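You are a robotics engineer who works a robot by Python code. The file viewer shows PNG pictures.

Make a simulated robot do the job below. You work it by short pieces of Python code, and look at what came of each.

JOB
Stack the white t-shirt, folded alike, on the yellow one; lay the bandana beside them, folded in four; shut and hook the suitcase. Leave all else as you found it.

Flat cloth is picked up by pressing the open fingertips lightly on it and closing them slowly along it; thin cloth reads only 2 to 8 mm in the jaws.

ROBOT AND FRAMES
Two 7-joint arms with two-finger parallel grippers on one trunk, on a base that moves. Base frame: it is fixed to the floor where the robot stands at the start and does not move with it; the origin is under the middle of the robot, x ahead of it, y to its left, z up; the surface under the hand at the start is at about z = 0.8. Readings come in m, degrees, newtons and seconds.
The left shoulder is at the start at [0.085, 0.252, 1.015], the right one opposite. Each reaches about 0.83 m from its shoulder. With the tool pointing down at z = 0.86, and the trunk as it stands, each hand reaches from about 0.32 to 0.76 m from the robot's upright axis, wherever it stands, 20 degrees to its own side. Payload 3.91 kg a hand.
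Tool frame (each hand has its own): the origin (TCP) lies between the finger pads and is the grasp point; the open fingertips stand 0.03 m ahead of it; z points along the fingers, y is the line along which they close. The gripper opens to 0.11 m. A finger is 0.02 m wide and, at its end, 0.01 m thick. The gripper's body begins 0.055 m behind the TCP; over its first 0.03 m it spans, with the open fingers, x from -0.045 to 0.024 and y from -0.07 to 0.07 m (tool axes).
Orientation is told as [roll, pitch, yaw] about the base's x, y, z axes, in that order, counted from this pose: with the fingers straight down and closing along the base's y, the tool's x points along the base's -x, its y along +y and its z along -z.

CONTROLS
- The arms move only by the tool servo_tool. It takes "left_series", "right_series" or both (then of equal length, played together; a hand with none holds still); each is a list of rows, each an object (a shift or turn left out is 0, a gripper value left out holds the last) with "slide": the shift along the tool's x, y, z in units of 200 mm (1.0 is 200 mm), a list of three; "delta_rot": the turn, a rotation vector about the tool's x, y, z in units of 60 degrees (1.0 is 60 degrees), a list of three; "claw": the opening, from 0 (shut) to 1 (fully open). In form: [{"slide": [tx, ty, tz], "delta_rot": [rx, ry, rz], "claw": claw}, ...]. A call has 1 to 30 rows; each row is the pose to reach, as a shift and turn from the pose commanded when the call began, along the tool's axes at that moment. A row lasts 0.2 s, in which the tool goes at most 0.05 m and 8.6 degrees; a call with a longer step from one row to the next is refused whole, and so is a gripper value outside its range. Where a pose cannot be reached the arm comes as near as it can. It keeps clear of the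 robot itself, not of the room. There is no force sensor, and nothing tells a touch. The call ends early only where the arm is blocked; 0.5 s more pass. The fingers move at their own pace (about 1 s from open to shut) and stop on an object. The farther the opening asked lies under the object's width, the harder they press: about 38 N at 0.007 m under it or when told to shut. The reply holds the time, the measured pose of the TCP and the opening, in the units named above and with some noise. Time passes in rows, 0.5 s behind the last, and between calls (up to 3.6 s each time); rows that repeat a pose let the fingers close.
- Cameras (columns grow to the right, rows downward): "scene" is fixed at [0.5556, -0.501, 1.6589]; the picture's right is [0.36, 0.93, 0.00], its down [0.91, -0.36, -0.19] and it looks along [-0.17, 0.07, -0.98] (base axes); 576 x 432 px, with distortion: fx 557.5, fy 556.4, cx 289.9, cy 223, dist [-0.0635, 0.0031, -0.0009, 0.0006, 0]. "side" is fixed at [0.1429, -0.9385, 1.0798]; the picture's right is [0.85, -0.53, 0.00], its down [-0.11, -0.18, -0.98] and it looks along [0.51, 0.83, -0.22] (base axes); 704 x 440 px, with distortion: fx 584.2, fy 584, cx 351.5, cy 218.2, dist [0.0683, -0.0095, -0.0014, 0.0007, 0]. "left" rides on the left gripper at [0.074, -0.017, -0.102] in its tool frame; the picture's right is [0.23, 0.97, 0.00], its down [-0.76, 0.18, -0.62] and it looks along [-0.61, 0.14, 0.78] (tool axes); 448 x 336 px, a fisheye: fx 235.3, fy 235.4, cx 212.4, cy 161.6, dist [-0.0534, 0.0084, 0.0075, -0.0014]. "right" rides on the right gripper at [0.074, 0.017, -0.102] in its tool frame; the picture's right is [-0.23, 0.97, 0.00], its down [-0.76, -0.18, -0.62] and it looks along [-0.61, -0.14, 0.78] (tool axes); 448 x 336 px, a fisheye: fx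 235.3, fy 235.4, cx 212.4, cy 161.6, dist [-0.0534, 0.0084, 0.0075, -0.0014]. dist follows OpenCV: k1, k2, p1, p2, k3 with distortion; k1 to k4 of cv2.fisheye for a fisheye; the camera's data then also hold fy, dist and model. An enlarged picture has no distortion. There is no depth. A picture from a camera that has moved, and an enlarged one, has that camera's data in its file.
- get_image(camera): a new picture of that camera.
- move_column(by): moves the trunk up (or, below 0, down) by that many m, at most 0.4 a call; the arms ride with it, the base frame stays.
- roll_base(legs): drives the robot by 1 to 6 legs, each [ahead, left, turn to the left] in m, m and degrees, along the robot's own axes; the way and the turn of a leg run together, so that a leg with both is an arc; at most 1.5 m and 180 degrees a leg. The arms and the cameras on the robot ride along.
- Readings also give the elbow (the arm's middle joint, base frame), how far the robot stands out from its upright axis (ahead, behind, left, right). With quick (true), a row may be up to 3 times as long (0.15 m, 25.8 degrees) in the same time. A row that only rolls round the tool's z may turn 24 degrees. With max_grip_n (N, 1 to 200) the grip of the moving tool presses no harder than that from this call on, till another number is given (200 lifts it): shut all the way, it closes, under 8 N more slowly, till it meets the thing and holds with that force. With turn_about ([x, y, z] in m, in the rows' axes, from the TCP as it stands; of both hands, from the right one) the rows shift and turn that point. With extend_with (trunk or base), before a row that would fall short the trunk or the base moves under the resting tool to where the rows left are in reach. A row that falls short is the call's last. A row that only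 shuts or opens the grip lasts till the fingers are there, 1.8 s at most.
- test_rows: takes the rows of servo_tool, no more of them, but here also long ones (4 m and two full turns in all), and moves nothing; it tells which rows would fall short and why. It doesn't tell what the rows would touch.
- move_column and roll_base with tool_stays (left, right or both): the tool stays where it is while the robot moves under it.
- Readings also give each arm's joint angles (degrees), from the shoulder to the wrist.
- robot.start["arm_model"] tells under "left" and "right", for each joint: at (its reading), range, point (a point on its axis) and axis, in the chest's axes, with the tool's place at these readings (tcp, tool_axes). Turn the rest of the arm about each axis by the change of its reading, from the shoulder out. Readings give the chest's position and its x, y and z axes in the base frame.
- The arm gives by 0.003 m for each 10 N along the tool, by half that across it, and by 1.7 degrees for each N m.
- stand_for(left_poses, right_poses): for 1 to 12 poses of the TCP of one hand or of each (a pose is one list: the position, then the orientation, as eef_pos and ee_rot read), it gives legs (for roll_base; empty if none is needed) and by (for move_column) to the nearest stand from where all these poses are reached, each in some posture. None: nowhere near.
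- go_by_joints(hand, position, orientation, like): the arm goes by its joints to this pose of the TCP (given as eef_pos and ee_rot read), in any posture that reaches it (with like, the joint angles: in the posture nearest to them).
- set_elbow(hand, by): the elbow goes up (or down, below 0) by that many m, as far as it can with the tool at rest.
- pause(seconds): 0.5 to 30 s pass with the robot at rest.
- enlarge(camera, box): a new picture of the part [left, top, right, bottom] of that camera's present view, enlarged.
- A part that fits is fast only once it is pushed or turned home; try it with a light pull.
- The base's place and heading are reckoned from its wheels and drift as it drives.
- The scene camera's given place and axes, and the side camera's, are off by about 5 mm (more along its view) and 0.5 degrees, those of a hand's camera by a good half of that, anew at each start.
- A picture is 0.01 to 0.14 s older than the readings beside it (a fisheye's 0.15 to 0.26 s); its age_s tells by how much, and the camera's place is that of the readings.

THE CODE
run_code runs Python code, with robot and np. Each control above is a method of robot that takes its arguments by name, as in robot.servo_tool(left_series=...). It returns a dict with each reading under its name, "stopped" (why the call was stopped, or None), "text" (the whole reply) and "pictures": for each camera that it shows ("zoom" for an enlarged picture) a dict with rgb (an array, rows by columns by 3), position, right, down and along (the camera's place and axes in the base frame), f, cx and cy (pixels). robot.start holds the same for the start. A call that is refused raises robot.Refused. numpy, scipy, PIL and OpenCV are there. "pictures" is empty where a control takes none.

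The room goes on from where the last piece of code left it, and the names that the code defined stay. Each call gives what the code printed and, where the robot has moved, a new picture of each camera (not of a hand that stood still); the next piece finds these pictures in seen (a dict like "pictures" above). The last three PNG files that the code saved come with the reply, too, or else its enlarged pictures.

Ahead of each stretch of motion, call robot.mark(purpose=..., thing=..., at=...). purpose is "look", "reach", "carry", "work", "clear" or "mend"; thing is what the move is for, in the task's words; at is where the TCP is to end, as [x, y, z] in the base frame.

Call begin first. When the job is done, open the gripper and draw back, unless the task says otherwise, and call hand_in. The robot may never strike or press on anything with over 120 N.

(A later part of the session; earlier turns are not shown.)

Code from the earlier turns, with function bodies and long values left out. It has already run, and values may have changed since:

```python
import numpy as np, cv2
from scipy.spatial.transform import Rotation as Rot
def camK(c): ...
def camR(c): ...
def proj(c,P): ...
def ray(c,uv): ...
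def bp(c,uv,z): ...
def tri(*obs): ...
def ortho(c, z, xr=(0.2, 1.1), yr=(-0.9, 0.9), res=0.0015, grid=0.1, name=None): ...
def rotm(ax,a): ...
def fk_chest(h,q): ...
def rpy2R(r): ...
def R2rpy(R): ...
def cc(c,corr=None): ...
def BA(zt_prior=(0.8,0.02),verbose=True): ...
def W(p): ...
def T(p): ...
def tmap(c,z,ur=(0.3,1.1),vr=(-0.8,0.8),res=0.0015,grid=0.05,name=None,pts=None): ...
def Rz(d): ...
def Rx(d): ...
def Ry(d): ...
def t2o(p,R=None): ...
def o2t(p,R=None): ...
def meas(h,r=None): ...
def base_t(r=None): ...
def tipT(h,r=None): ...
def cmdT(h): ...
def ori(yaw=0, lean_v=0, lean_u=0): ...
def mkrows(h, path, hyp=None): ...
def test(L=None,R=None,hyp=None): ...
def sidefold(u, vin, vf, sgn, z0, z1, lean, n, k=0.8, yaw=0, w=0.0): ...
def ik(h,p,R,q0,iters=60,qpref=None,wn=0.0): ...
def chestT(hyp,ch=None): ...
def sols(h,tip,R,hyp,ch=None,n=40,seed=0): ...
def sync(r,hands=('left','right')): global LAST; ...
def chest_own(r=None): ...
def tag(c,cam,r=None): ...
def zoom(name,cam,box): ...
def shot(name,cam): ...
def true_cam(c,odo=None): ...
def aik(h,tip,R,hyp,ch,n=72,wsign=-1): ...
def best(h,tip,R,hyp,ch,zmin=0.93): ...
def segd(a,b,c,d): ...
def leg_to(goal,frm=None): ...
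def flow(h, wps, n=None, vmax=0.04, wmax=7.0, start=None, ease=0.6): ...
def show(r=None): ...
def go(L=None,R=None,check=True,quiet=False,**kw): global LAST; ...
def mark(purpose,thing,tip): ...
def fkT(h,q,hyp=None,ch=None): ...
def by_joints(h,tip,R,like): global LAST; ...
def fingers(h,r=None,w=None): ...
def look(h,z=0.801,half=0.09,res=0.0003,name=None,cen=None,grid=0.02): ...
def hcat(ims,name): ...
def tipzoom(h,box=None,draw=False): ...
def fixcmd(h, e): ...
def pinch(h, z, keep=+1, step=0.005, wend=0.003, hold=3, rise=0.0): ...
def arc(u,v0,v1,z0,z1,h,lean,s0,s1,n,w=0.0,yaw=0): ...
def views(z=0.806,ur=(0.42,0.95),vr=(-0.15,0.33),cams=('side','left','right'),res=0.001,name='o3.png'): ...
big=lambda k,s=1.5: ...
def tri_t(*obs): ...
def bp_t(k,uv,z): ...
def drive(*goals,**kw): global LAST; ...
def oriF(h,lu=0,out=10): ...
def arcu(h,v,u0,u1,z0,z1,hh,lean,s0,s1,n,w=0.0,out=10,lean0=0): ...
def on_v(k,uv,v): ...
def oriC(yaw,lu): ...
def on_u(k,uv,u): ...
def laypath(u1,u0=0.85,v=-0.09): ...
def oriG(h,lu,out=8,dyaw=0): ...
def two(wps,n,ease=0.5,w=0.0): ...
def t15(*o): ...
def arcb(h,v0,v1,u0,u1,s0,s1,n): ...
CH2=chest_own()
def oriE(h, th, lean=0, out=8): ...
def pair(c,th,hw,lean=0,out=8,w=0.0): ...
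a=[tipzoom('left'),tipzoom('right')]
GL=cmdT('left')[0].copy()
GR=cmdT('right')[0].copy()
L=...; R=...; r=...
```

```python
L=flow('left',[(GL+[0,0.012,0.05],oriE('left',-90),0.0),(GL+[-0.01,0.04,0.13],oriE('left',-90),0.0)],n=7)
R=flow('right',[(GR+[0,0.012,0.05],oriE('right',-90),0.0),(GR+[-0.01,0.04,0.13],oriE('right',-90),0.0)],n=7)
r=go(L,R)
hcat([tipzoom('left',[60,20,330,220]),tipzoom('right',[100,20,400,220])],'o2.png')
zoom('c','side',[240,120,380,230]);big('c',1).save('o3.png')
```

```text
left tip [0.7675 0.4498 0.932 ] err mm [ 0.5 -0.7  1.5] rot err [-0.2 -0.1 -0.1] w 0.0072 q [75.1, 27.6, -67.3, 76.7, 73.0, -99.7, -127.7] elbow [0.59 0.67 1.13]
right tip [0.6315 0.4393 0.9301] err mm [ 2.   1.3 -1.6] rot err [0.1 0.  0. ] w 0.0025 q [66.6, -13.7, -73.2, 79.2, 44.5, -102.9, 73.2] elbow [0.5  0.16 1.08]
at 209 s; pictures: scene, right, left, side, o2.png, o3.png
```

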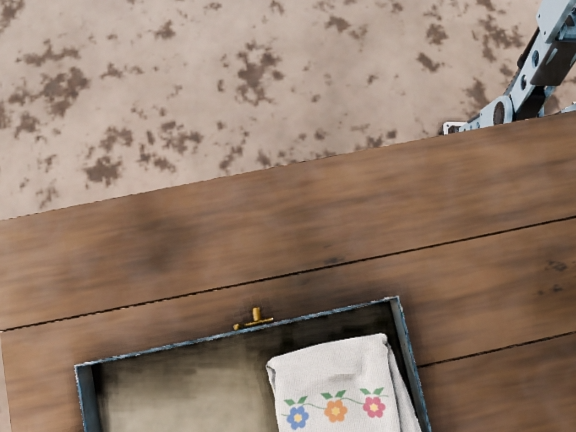

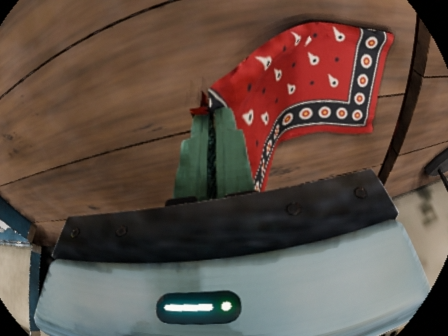

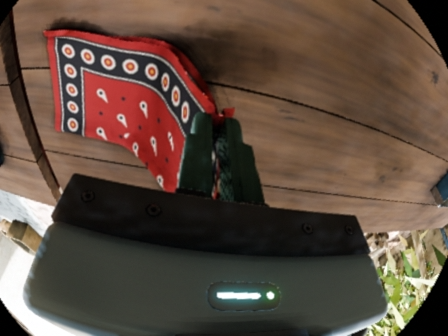

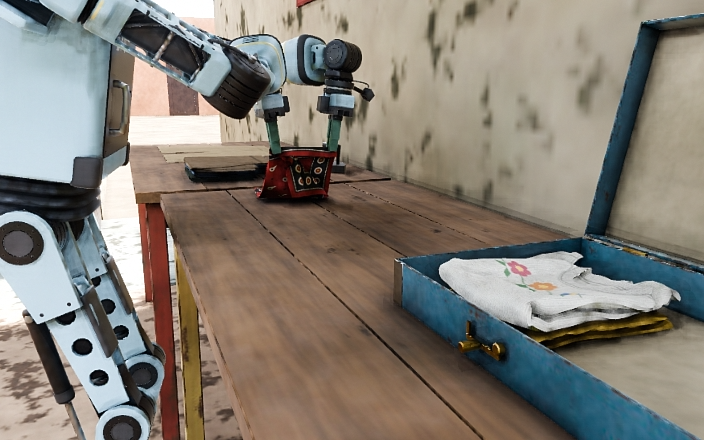

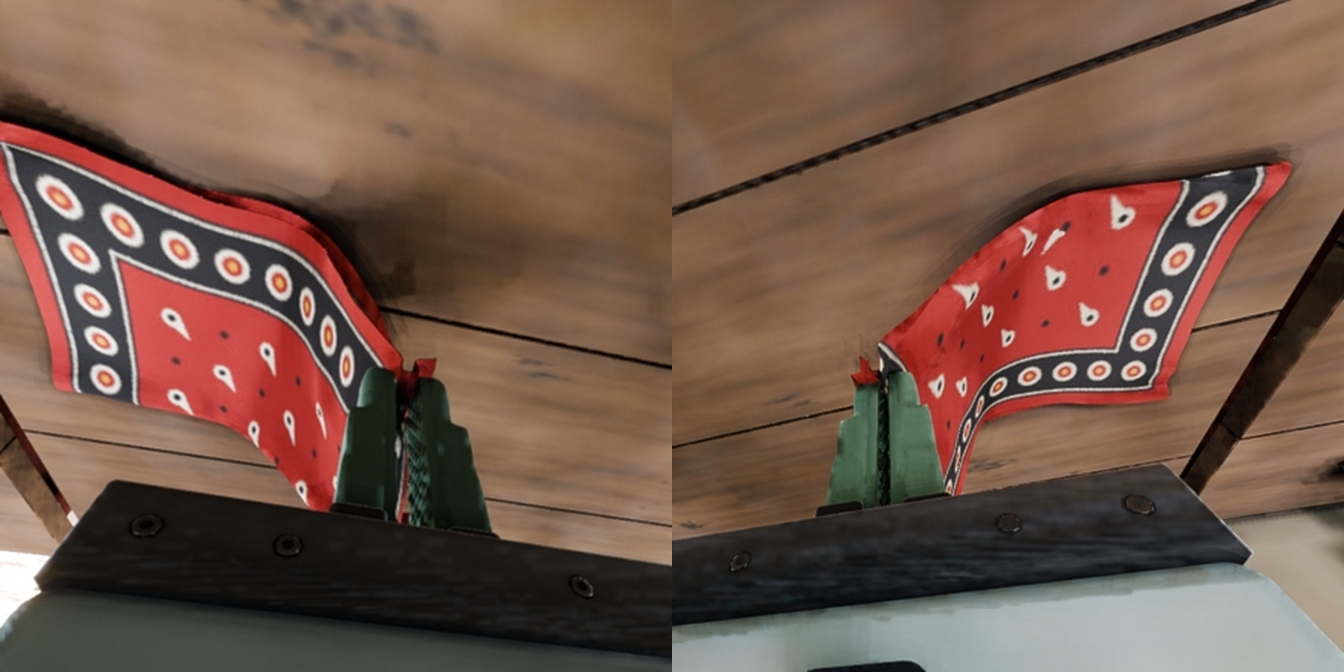

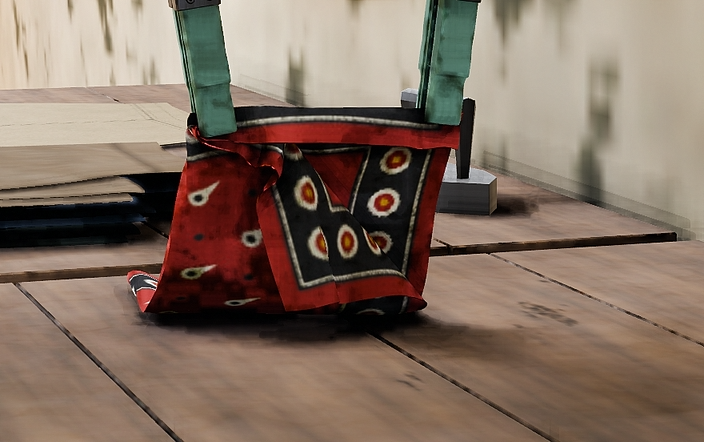

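```python
views(z=0.803,ur=(0.55,0.87),vr=(0.42,0.78),cams=('left','right'),res=0.0006)
print(tipT('left')[0],tipT('right')[0])
for v in(0.66,):
    hyp=base_t()
    for lean in(0,10,20):
        a,b=pair([0.706,v,0.812],-90,0.069,lean=lean);print(lean,[round(best('left',*a[:2],hyp,CH2)[0]),round(best('right',*b[:2],hyp,CH2)[0])],test([pair([0.70,0.55,0.93],-90,0.069)[0],a],[pair([0.70,0.55,0.93],-90,0.069)[1],b]))
```

```text
[0.7675 0.4498 0.932 ] [0.6315 0.4393 0.9301]
0 [18, -99] right hand would fall short: row 1, 2 (row 1: the arm would meet the robot's body; short by 0.093 m and 0.0 degrees; no clear posture reaches the last pose from here; it does with the base 0.0 m ahead and 0.2 to the left and the trunk moved by -0.15; with extend_with the robot looks for a place from which the rows are in reach)
10 [26, -99] right hand would fall short: row 1, 2 (row 1: the arm would meet the robot's body; short by 0.093 m and 0.0 degrees; no clear posture reaches the last pose from here; it does with the base 0.0 m ahead and 0.2 to the left; with extend_with the robot looks for a place from which the rows are in reach)
20 [32, -99] right hand would fall short: row 1, 2 (row 1: the arm would meet the robot's body; short by 0.093 m and 0.0 degrees; no clear posture reaches the last pose from here; it does with the base 0.141 m ahead and 0.141 to the left; with extend_with the robot looks for a place from which the rows are in reach)
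at 211 s; pictures: scene, side, o3.png
```

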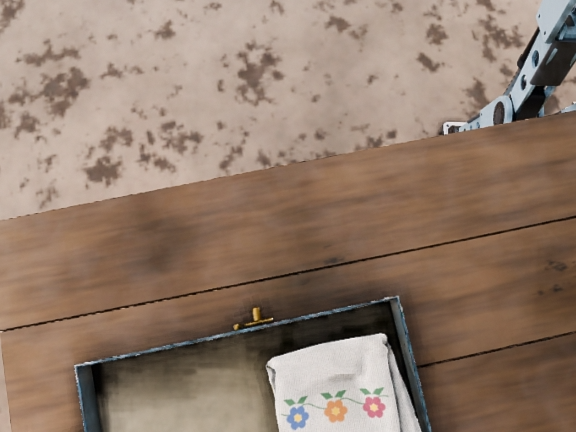

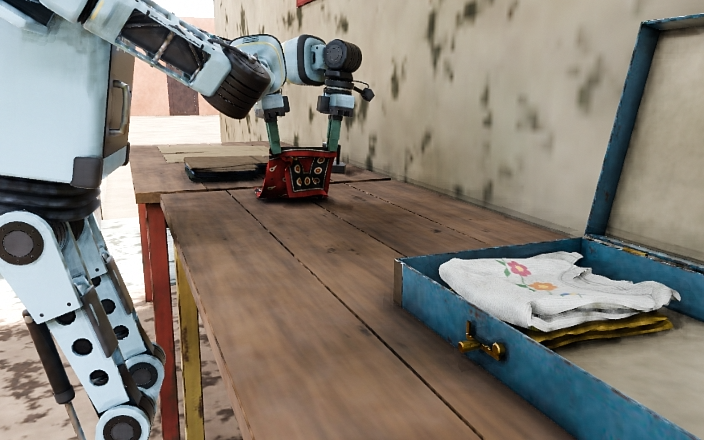

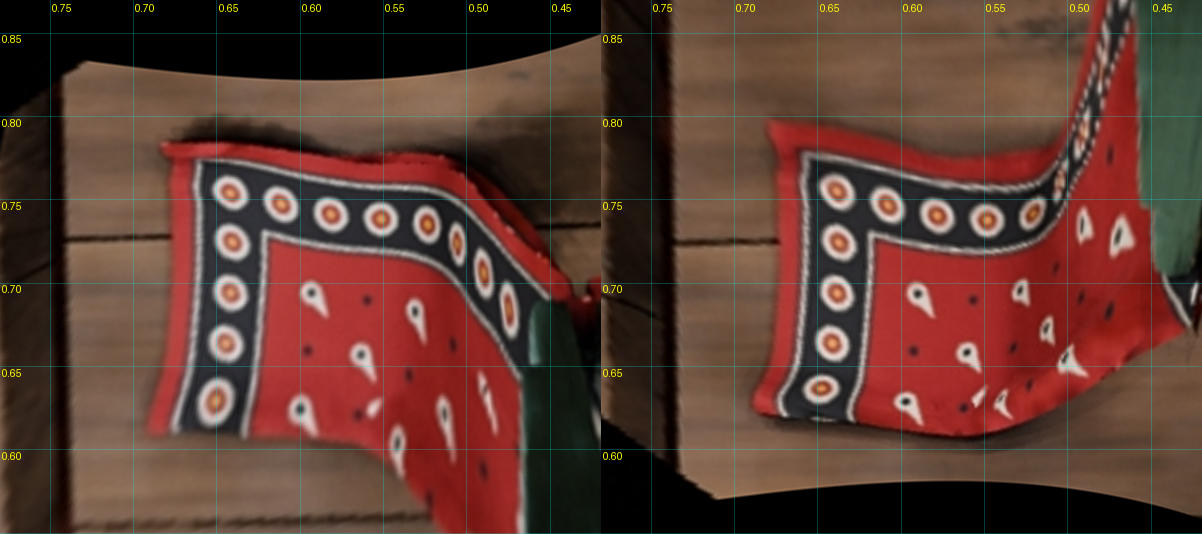

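```python
def pairs(wps,n,ease=0.6):
    out=[]
    for i,h in enumerate(('left','right')):
        out.append(flow(h,[((np.array(c)+(DL if i==0 else DR)),oriE(h,-90,lean),w) for c,lean,w in wps],n=n,ease=ease))
    return out
cL,cR=cmdT('left')[0],cmdT('right')[0];c0=(cL+cR)/2;DL=cL-c0;DR=cR-c0;print(c0,DL)
mark('mend','bandana',[0.77,0.25,0.935])
L,R=pairs([([0.695,0.235,0.935],0,0.0)],10)
print(test(L+[(np.array([0.695,0.45,0.815])+DL,oriE('left',-90,5),0.0)],R+[(np.array([0.695,0.45,0.815])+DR,oriE('right',-90,5),0.0)]))
```

```text
[0.6983 0.4443 0.9311] [ 0.0688  0.0063 -0.0006]
every row is in reach
at 211 s; pictures: scene, side
```

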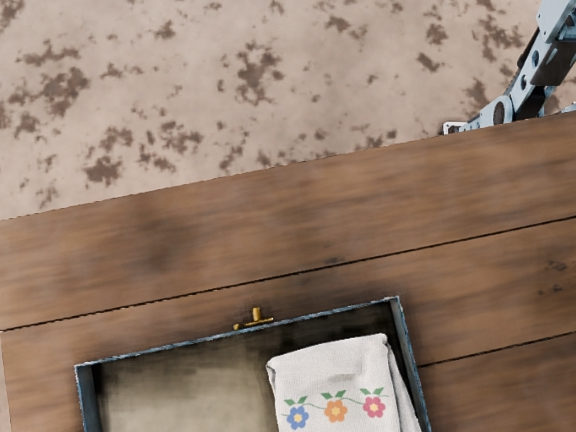

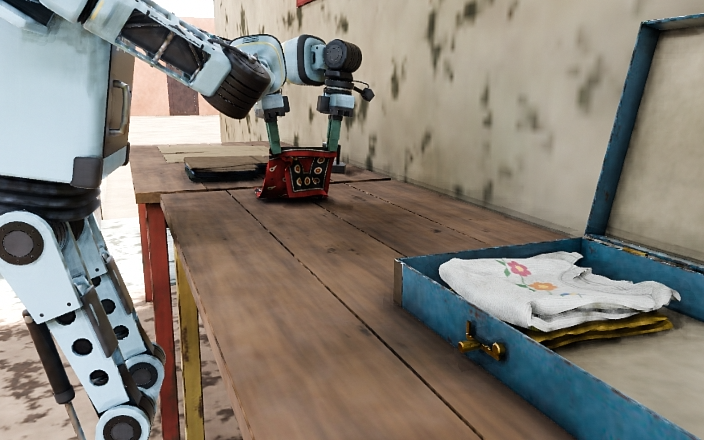

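```python
L,R=pairs([([0.695,0.232,0.935],0,0.0)],11)
r=go(L,R)
views(z=0.803,ur=(0.55,0.87),vr=(0.2,0.56),cams=('left','right'),res=0.0006)
zoom('c','side',[260,120,420,250]);big('c',1).save('o1.png')
```

```text
left tip [0.7637 0.2391 0.9354] err mm [-0.1  0.9  1. ] rot err [-0.1  0.2 -0.1] w 0.0072 q [82.1, -7.9, -69.8, 40.1, 68.3, -95.4, -127.2] elbow [0.59 0.47 1.16]
right tip [0.6276 0.226  0.9343] err mm [ 1.4  0.3 -1.3] rot err [0.2 0.  0. ] w 0.0025 q [68.0, 22.3, -72.0, 109.8, 56.1, -100.8, 70.3] elbow [ 0.48 -0.05  1.09]
at 213 s; pictures: scene, right, left, side, o3.png, o1.png
```

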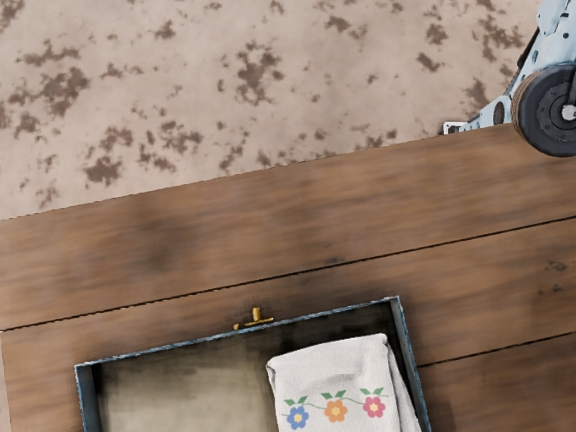

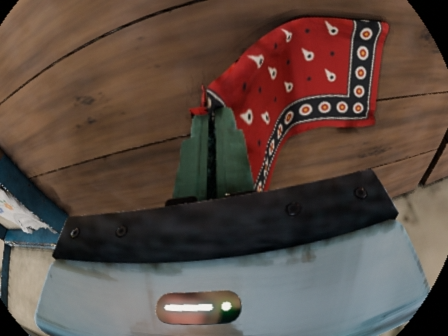

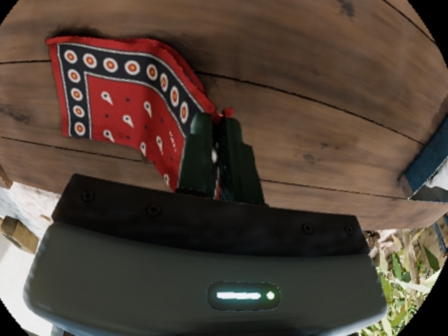

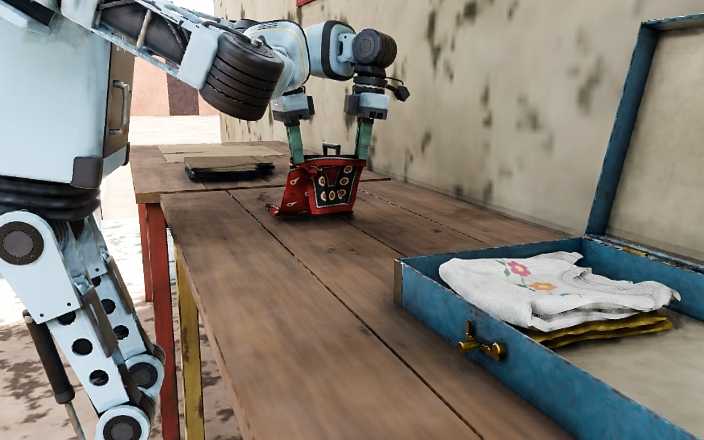

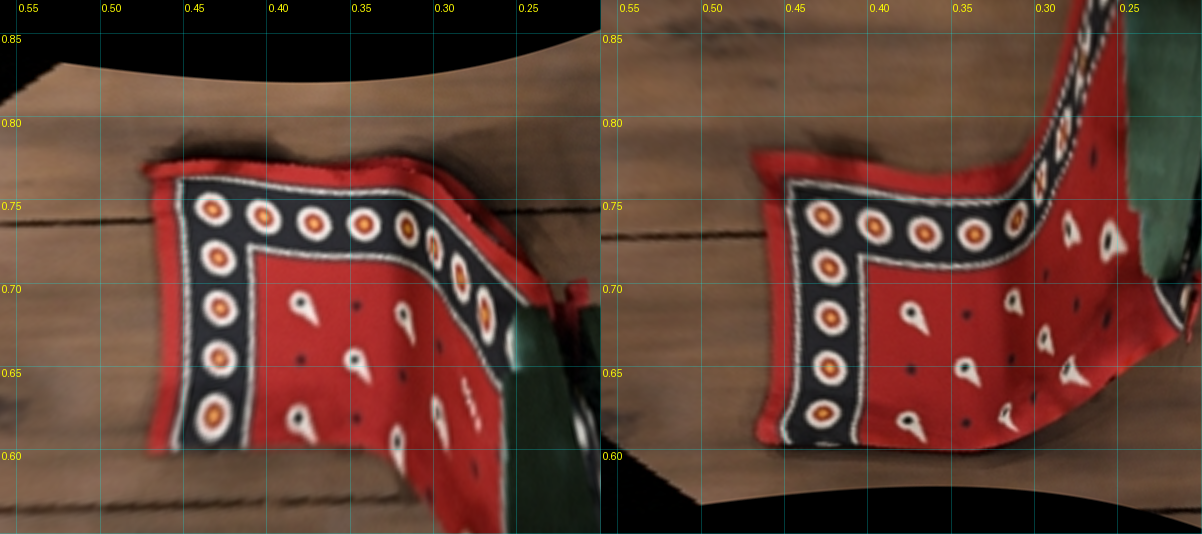

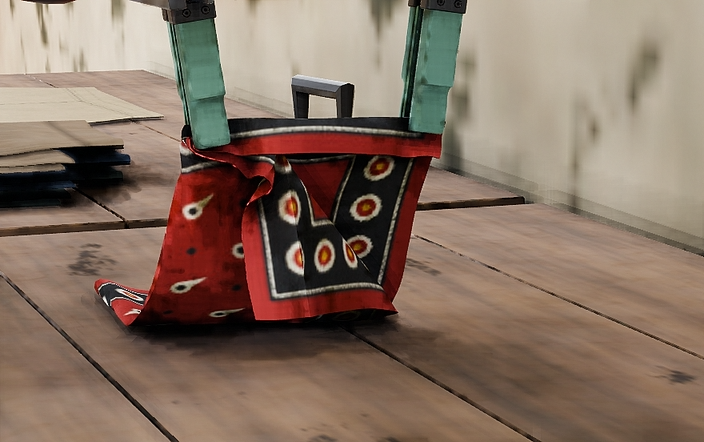

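```python
mark('work','bandana',[0.757,0.427,0.812])
DL=np.array([0.0688,0.003,0]);DR=-DL
L,R=pairs([([0.691,0.30,0.922],0,0.0),([0.688,0.37,0.888],-2,0.0),([0.687,0.413,0.842],-4,0.0),([0.687,0.424,0.813],-5,0.0)],13)
r=go(L,R)
views(z=0.806,ur=(0.55,0.87),vr=(0.2,0.56),cams=('left','right'),res=0.0006)
zoom('c','side',[260,150,400,250]);big('c',1).save('o1.png')
```

```text
left tip [0.757  0.4284 0.8159] err mm [1.2 1.4 2.9] rot err [0.1 0.1 0.2] w 0.0072 q [65.6, 23.7, -69.4, 67.9, 68.7, -85.0, -132.5] elbow [0.57 0.66 1.08]
right tip [0.6205 0.422  0.8122] err mm [ 2.3  1.  -0.8] rot err [0.3 0.  0.1] w 0.0025 q [62.6, -12.9, -87.0, 69.4, 43.3, -90.0, 74.8] elbow [0.48 0.15 1.06]
at 216 s; pictures: scene, right, left, side, o3.png, o1.png
```

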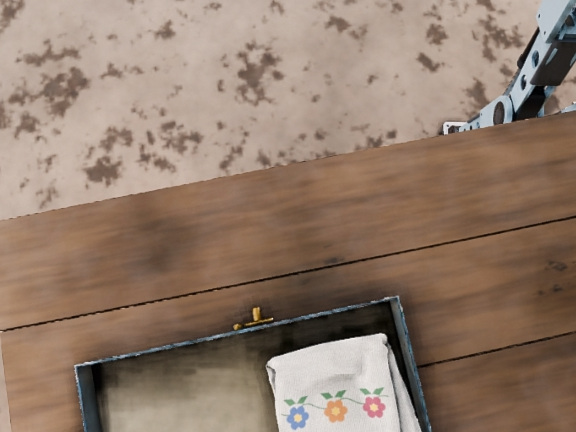

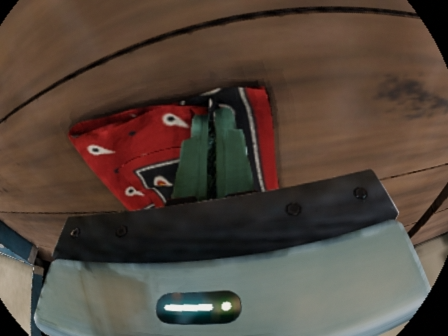

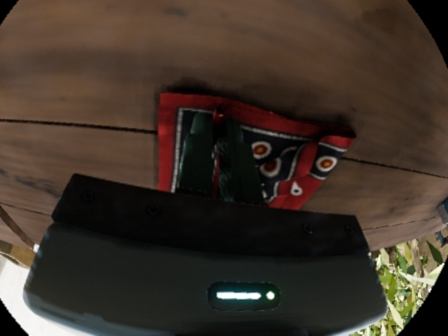

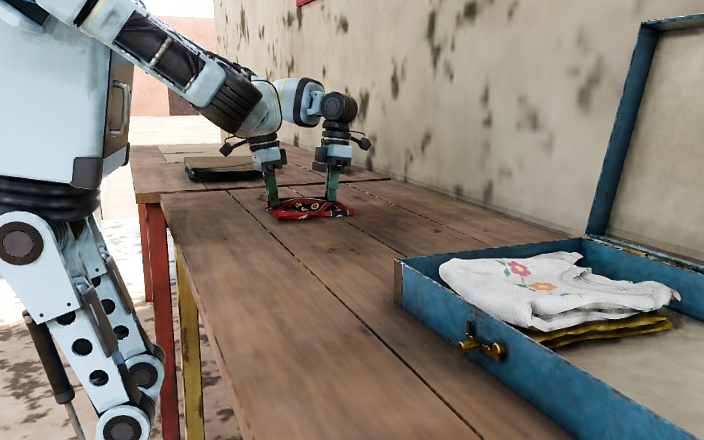

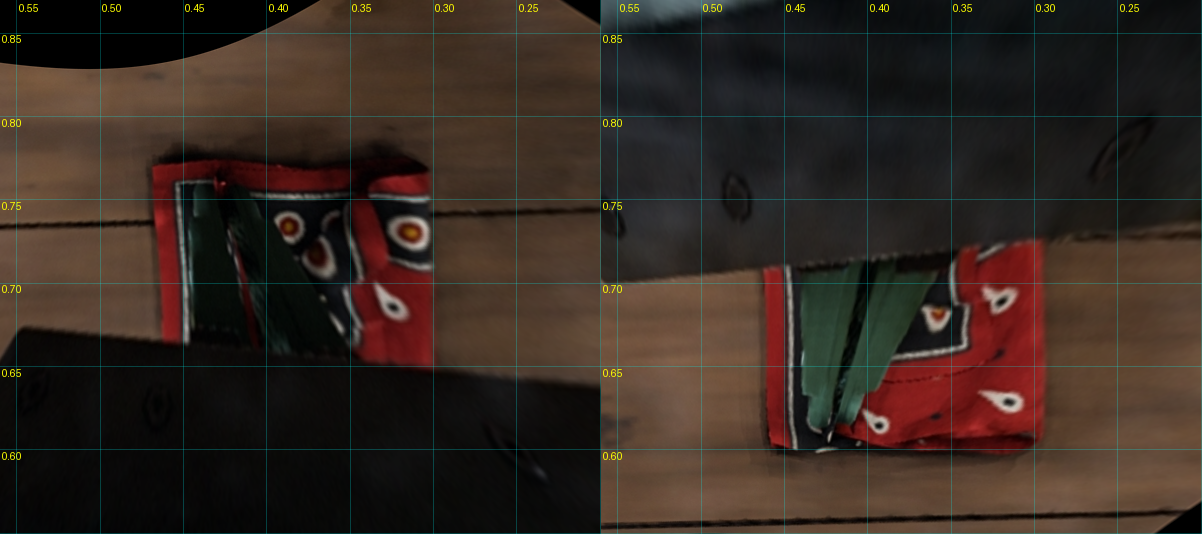

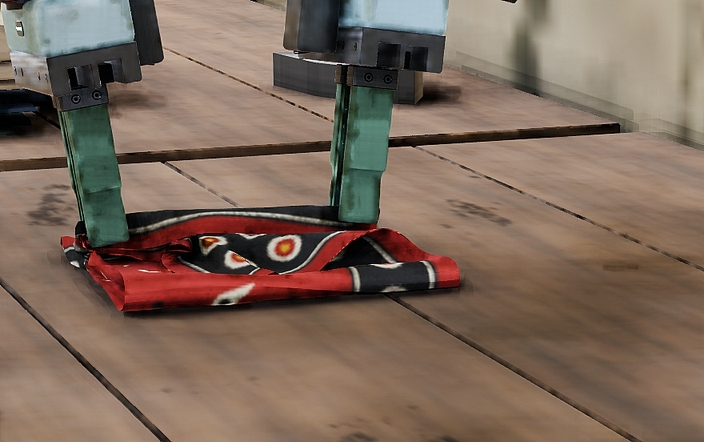

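```python
P={}
for h,dz in(('left',-0.002),('right',0.0008)):
    p=cmdT(h)[0];a=[]
    for dv,z,lean,w in[(0.002,0.811,-5,0.011),(0.006,0.81,-3,0.02),(0.012,0.8095,-1,0.02),(0.021,0.809,0,0.02),(0.031,0.8085,0,0.02),(0.042,0.8085,2,0.02),(0.053,0.8085,5,0.02),(0.062,0.811,8,0.02),(0.064,0.825,8,0.02),(0.052,0.85,7,0.02),(0.025,0.875,4,0.02),(-0.005,0.89,1,0.02),(-0.02,0.895,0,0.02)]:
        a.append((np.array([p[0],p[1]+dv,z+dz]),oriE(h,-90,lean),w))
    P[h]=a
r=go(P['left'],P['right'])
views(z=0.807,ur=(0.55,0.85),vr=(0.24,0.54),cams=('left','right'),res=0.0005)
zoom('c','side',[260,175,370,240]);big('c',1).save('o1.png')
hcat([tipzoom('left',[140,40,340,200]),tipzoom('right',[90,30,290,200])],'o2.png')
```

```text
left tip [0.7576 0.4051 0.8944] err mm [ 1.8 -1.9  1.4] rot err [0.1 0.2 0.1] w 0.0204 q [73.1, 21.4, -69.9, 72.5, 70.4, -96.2, -125.2] elbow [0.59 0.64 1.12]
right tip [0.6195 0.4016 0.894 ] err mm [ 1.3  0.6 -1.8] rot err [ 0.1 -0.2 -0.3] w 0.0207 q [72.1, -4.9, -85.5, 86.3, 54.2, -93.2, 81.0] elbow [0.51 0.1  1.1 ]
at 220 s; pictures: scene, right, left, side, o3.png, o1.png, o2.png
```

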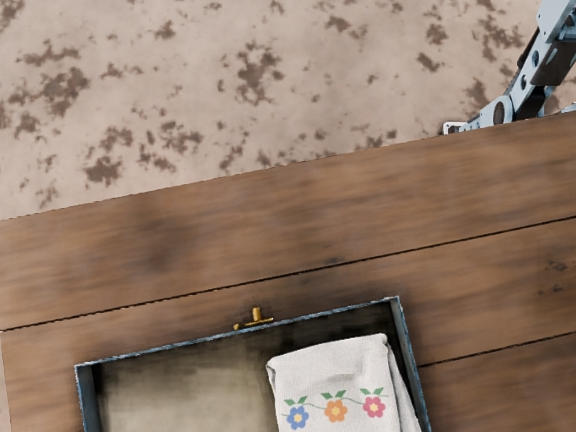

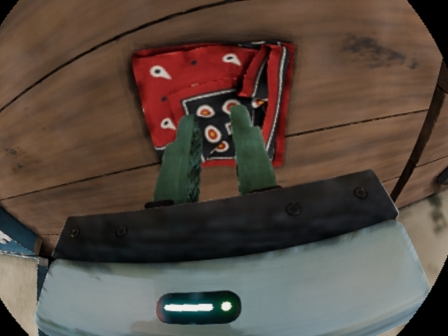

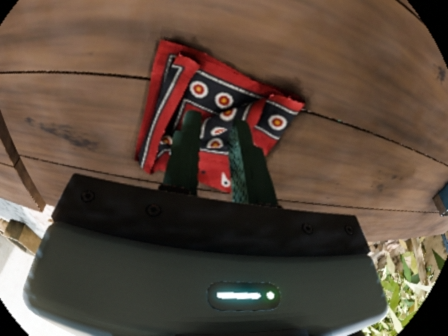

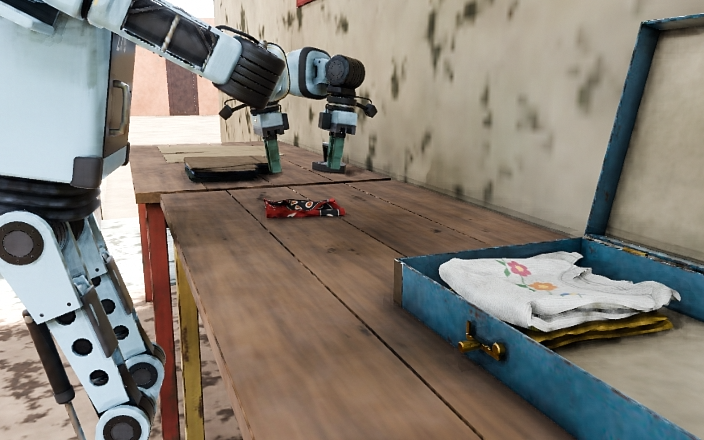

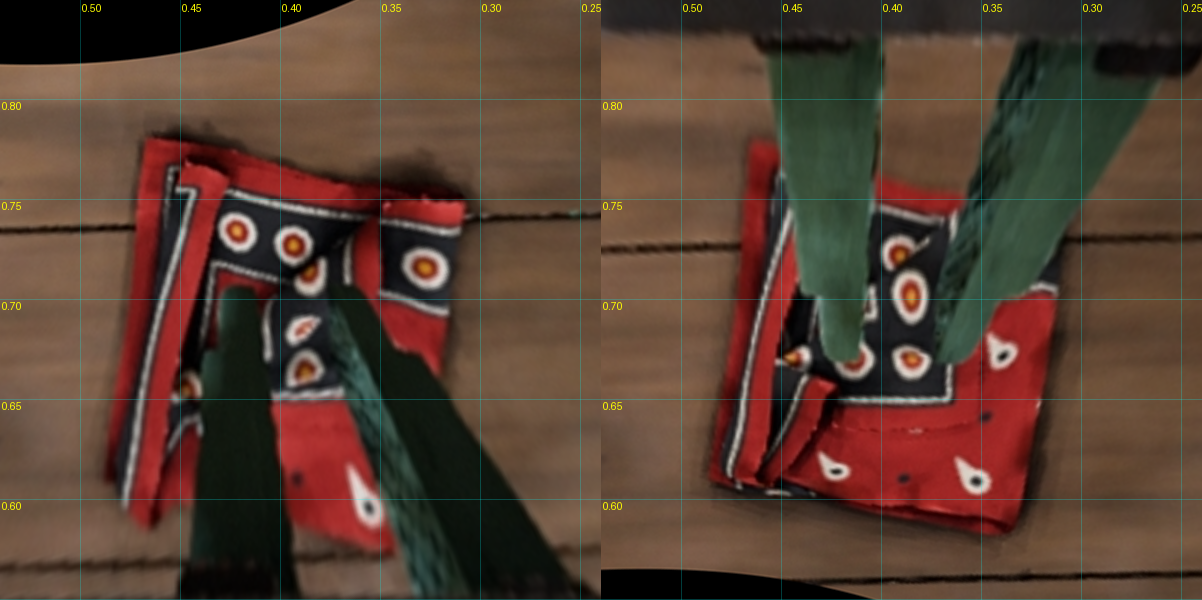

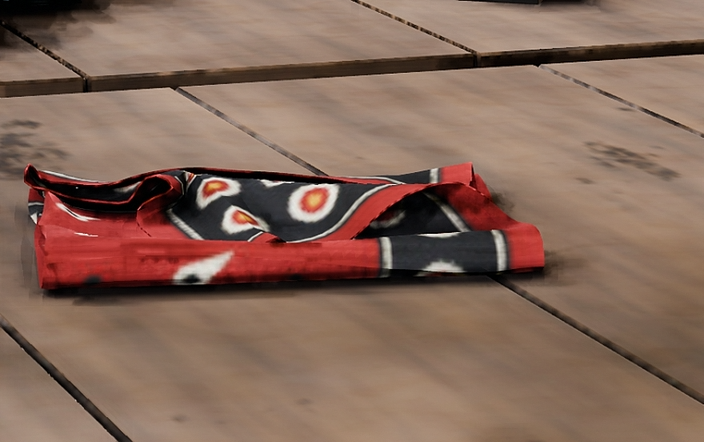

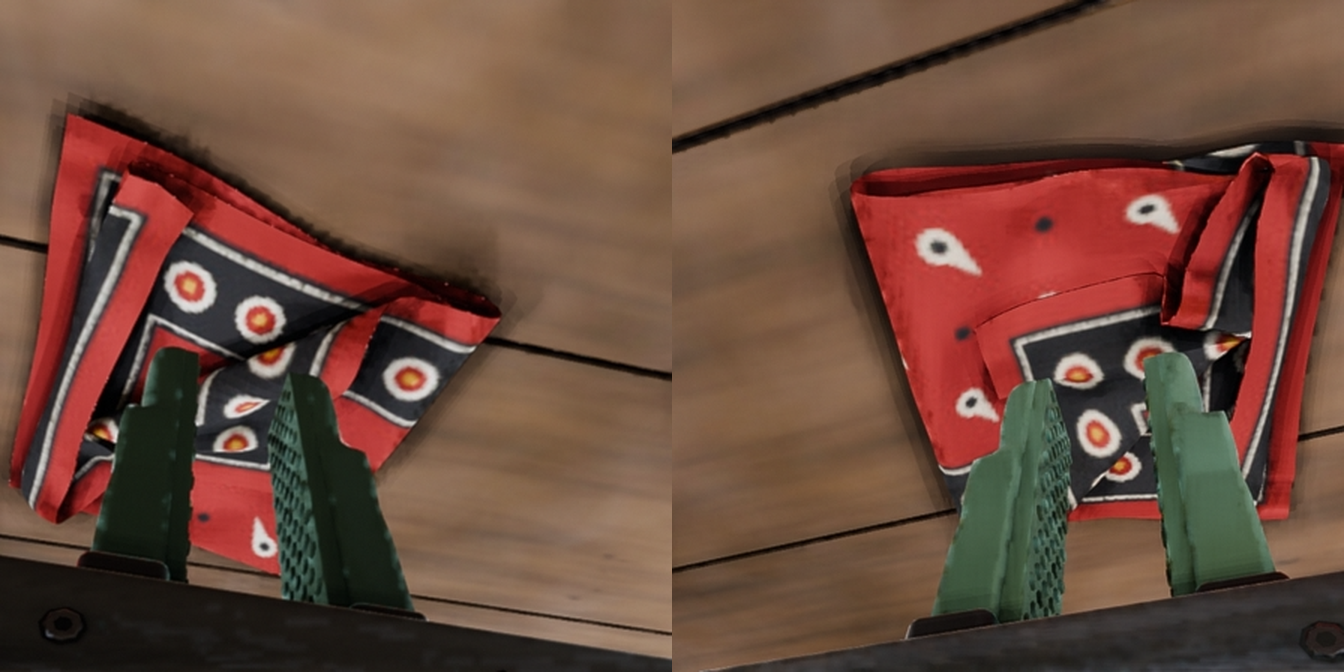

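```python
mark('mend','bandana',[0.745,0.45,0.805])
P={}
for h,u,v,z in(('left',0.744,0.407,0.8022),('right',0.612,0.423,0.8046)):
    Rm=oriE(h,-93,2);d=Rz(-3)@np.array([0,1.,0])
    a=flow(h,[([u,v,0.83],Rm,0.0),([u,v,z+0.0002],Rm,0.0)],n=7,ease=0.9)
    for w in np.arange(0.01,0.091,0.01):
        a.append((np.array([u,v,z+(w/2+0.005)*np.sin(np.radians(2))])+d*w/2,Rm,float(w)))
    a+=[a[-1]]
    a+=flow(h,[(a[-1][0]+[0,0,0.03],Rm,0.09),(a[-1][0]+[0,-0.05,0.09],Rm,0.09)],n=6,start=a[-1])
    P[h]=a
r=go(P['left'],P['right'])
views(z=0.807,ur=(0.55,0.85),vr=(0.24,0.54),cams=('left','right'),res=0.0005)
zoom('c','side',[260,175,370,240]);big('c',1).save('o1.png')
hcat([tipzoom('left',[120,20,340,200]),tipzoom('right',[100,20,320,200])],'o2.png')
```

```text
NOT MOVED: right hand would fall short: row 16, 17 (row 16: the arm would meet the robot's body; short by 0.005 m and 0.0 degrees; another posture of the arm reaches the last pose; with extend_with the robot looks for a place from which the rows are in reach)
at 220 s; pictures: scene, side, o3.png, o1.png, o2.png
```

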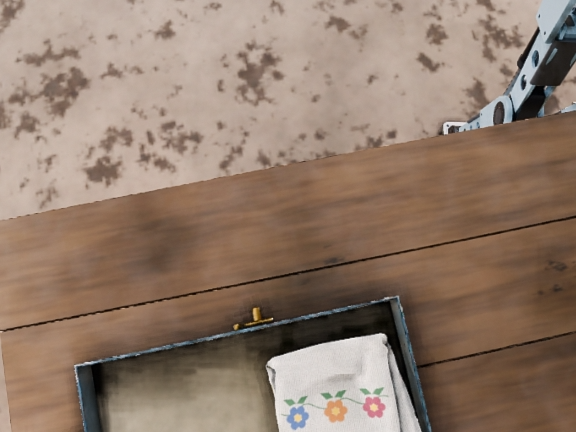

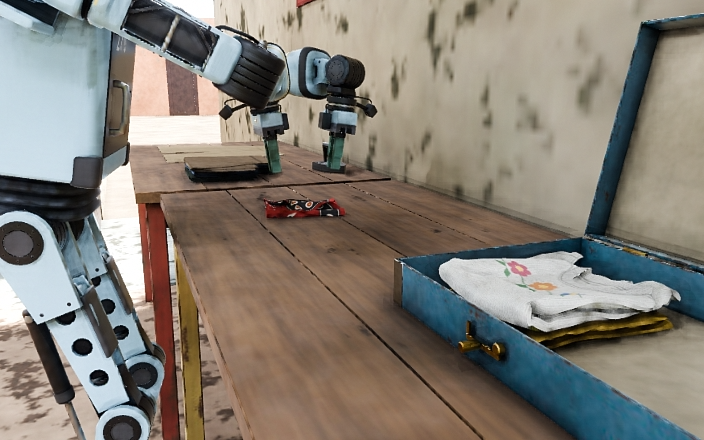

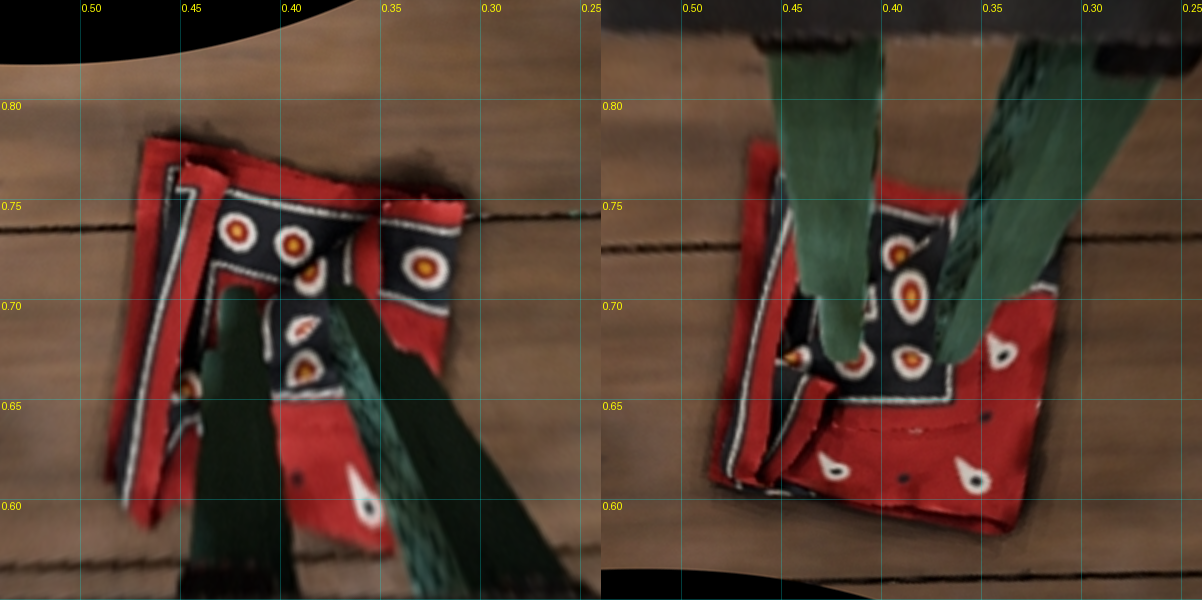

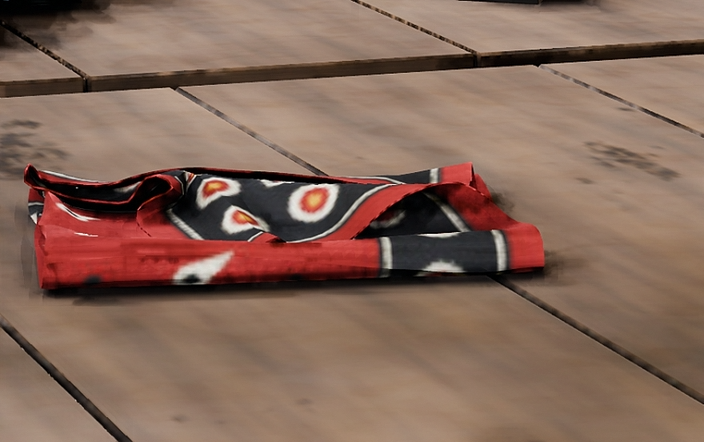

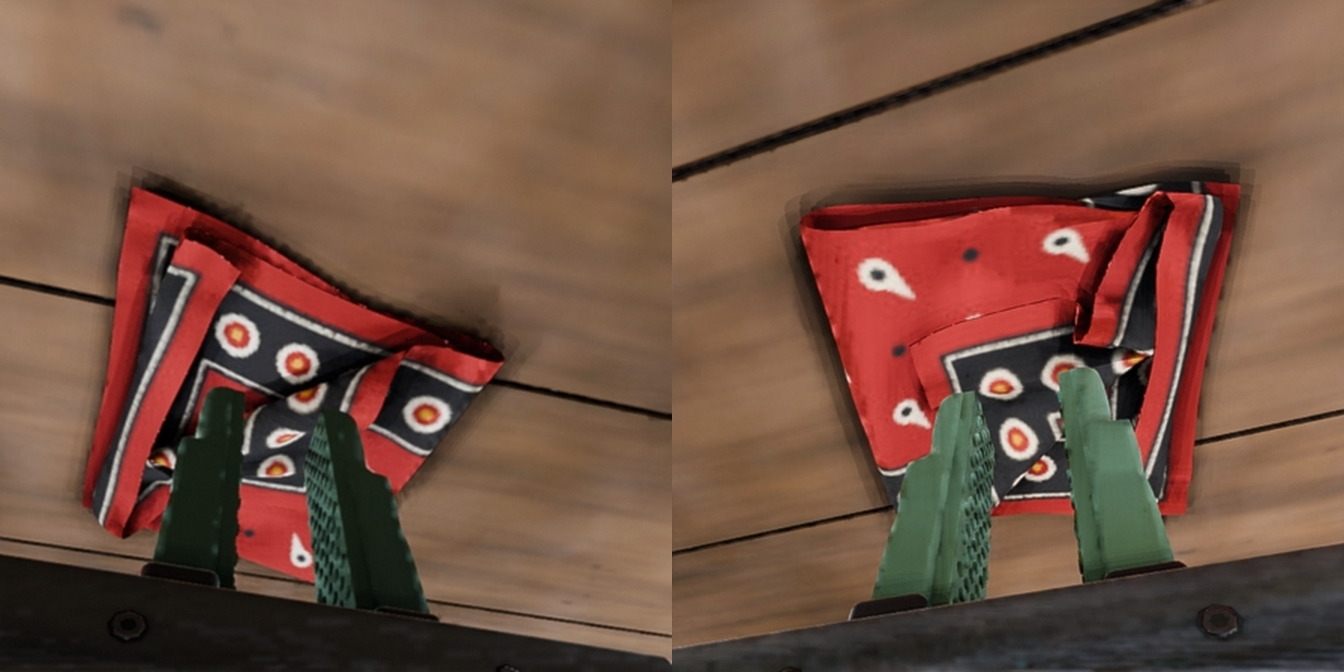

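```python
P={}
for h,u,v,z,wm in(('left',0.744,0.407,0.8022,0.085),('right',0.612,0.423,0.8046,0.072)):
    Rm=oriE(h,-93,2);d=Rz(-3)@np.array([0,1.,0])
    a=flow(h,[([u,v,0.83],Rm,0.0),([u,v,z+0.0002],Rm,0.0)],n=7,ease=0.9)
    for w in np.linspace(0,wm,10)[1:]:
        a.append((np.array([u,v,z+(w/2+0.005)*np.sin(np.radians(2))])+d*w/2,Rm,float(w)))
    a+=[a[-1]]
    a+=flow(h,[(a[-1][0]+[0,-0.004,0.03],Rm,wm),(a[-1][0]+[0,-0.055,0.085],Rm,wm)],n=6,start=a[-1])
    P[h]=a
r=go(P['left'],P['right'])
views(z=0.807,ur=(0.55,0.85),vr=(0.24,0.54),cams=('left','right'),res=0.0005)
zoom('c','side',[260,175,370,240]);big('c',1).save('o1.png')
hcat([tipzoom('left',[120,20,340,200]),tipzoom('right',[100,20,320,200])],'o2.png')
```

```text
left tip [0.7467 0.3949 0.8887] err mm [ 0.5  0.4 -0.1] rot err [-0.  0. -0.] w 0.0849 q [72.6, 19.6, -70.6, 73.7, 68.3, -97.7, -125.6] elbow [0.59 0.63 1.11]
right tip [0.6157 0.4061 0.8899] err mm [ 1.8  2.1 -1.1] rot err [ 0.1 -0.  -0.1] w 0.0723 q [70.6, -4.2, -84.9, 87.6, 53.0, -92.4, 83.8] elbow [0.51 0.1  1.09]
at 225 s; pictures: scene, right, left, side, o3.png, o1.png, o2.png
```

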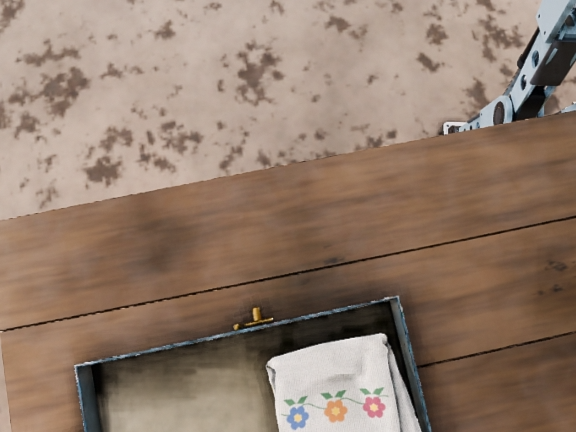

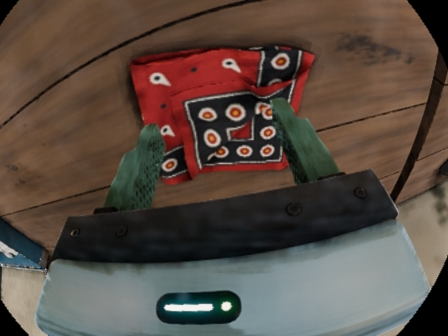

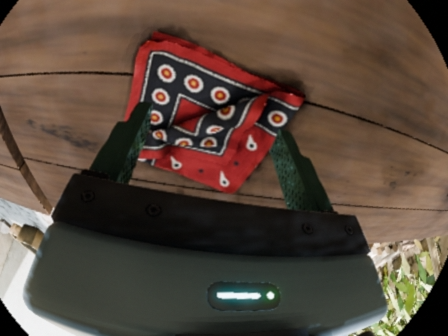

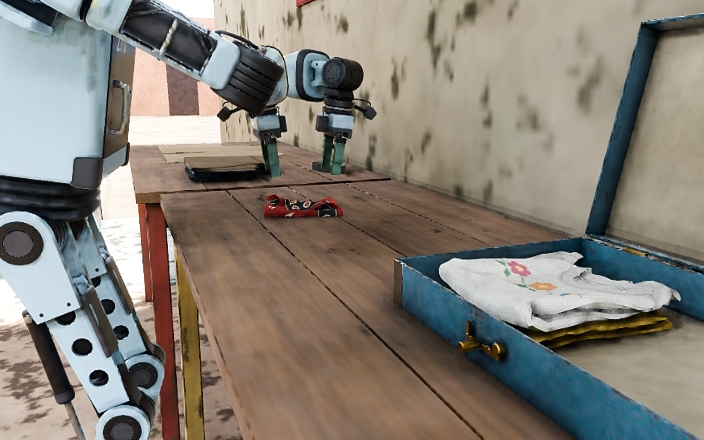

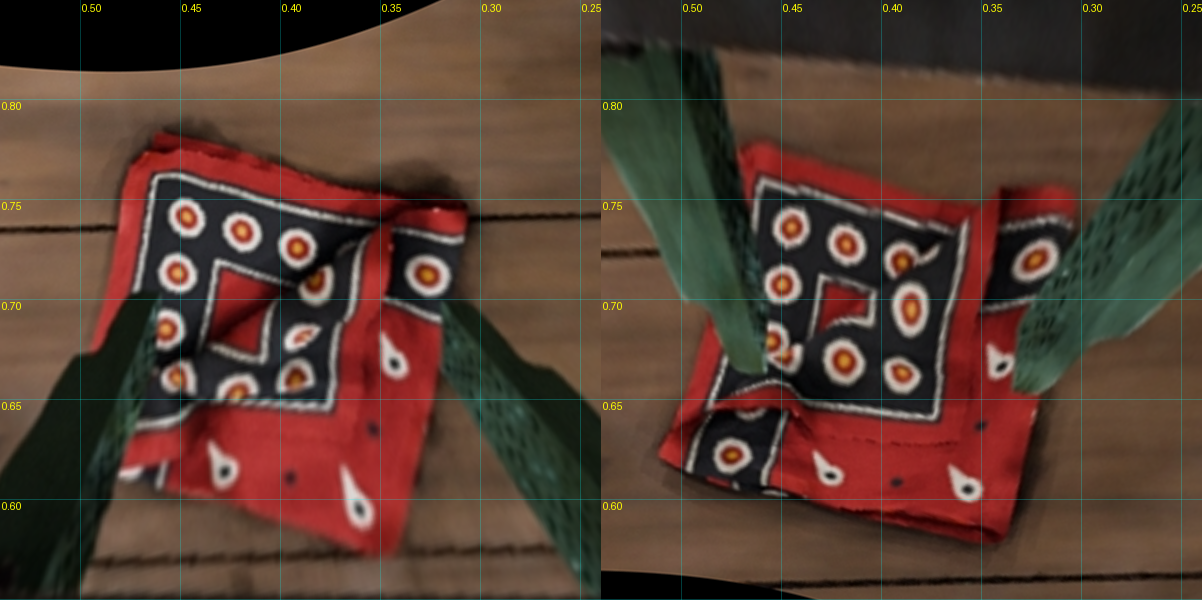

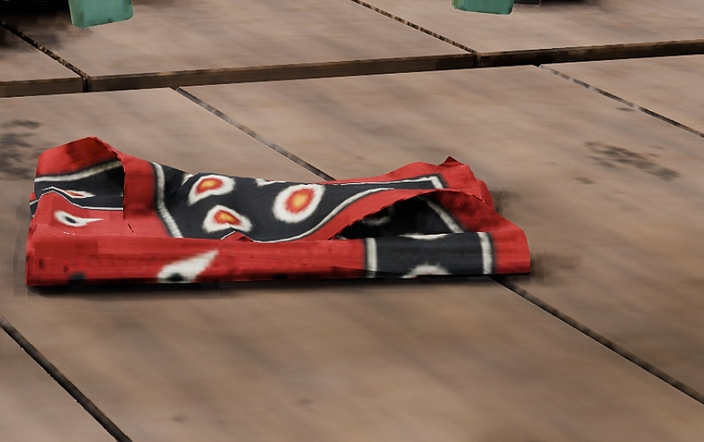

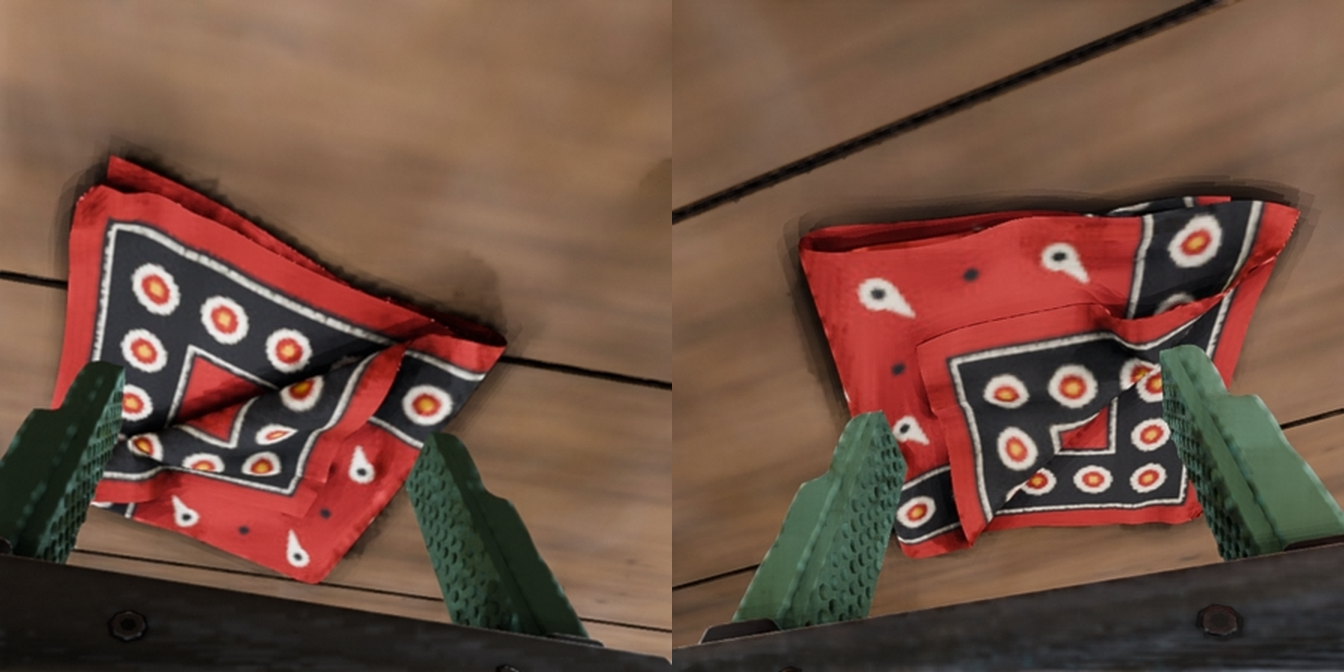

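```python
mark('mend','bandana',[0.65,0.377,0.803])
dg=np.array([0.78,0.626,0]);tipc=np.array([0.626,0.358,0]);cp=tipc+dg*0.0305
R=flow('right',[([0.60,0.17,0.90],oriE('right',-95,0),0.035)],n=9)
L=flow('left',[([0.73,0.40,0.885],ori(-130,0,4),0.05),(cp+[0.01,0.008,0.86],ori(-65),0.025),(cp+[0,0,0.83],ori(-51),0.025)],n=20,ease=0.35)
print(max(np.degrees(Rot.from_matrix(a[1].T@b[1]).magnitude()) for a,b in zip(L[:-1],L[1:])))
r=go(L,R)
look('left',z=0.806,half=0.07,res=0.00025,grid=0.01,name='o1.png');
```

```text
7.763826874440342
left tip [0.6511 0.3775 0.8297] err mm [ 1.3  0.4 -0.3] rot err [-0.2 -0.1 -0. ] w 0.0248 q [47.8, 20.6, -57.7, 98.4, 43.2, -101.7, 15.2] elbow [0.51 0.65 1.01]
right tip [0.6028 0.1697 0.8955] err mm [ 2.8 -0.3 -4.5] rot err [ 0.2  0.1 -0.1] w 0.0358 q [70.7, 34.1, -81.9, 116.3, 57.1, -90.7, 77.0] elbow [ 0.45 -0.11  1.11]
at 229 s; pictures: scene, right, left, side, o1.png
```

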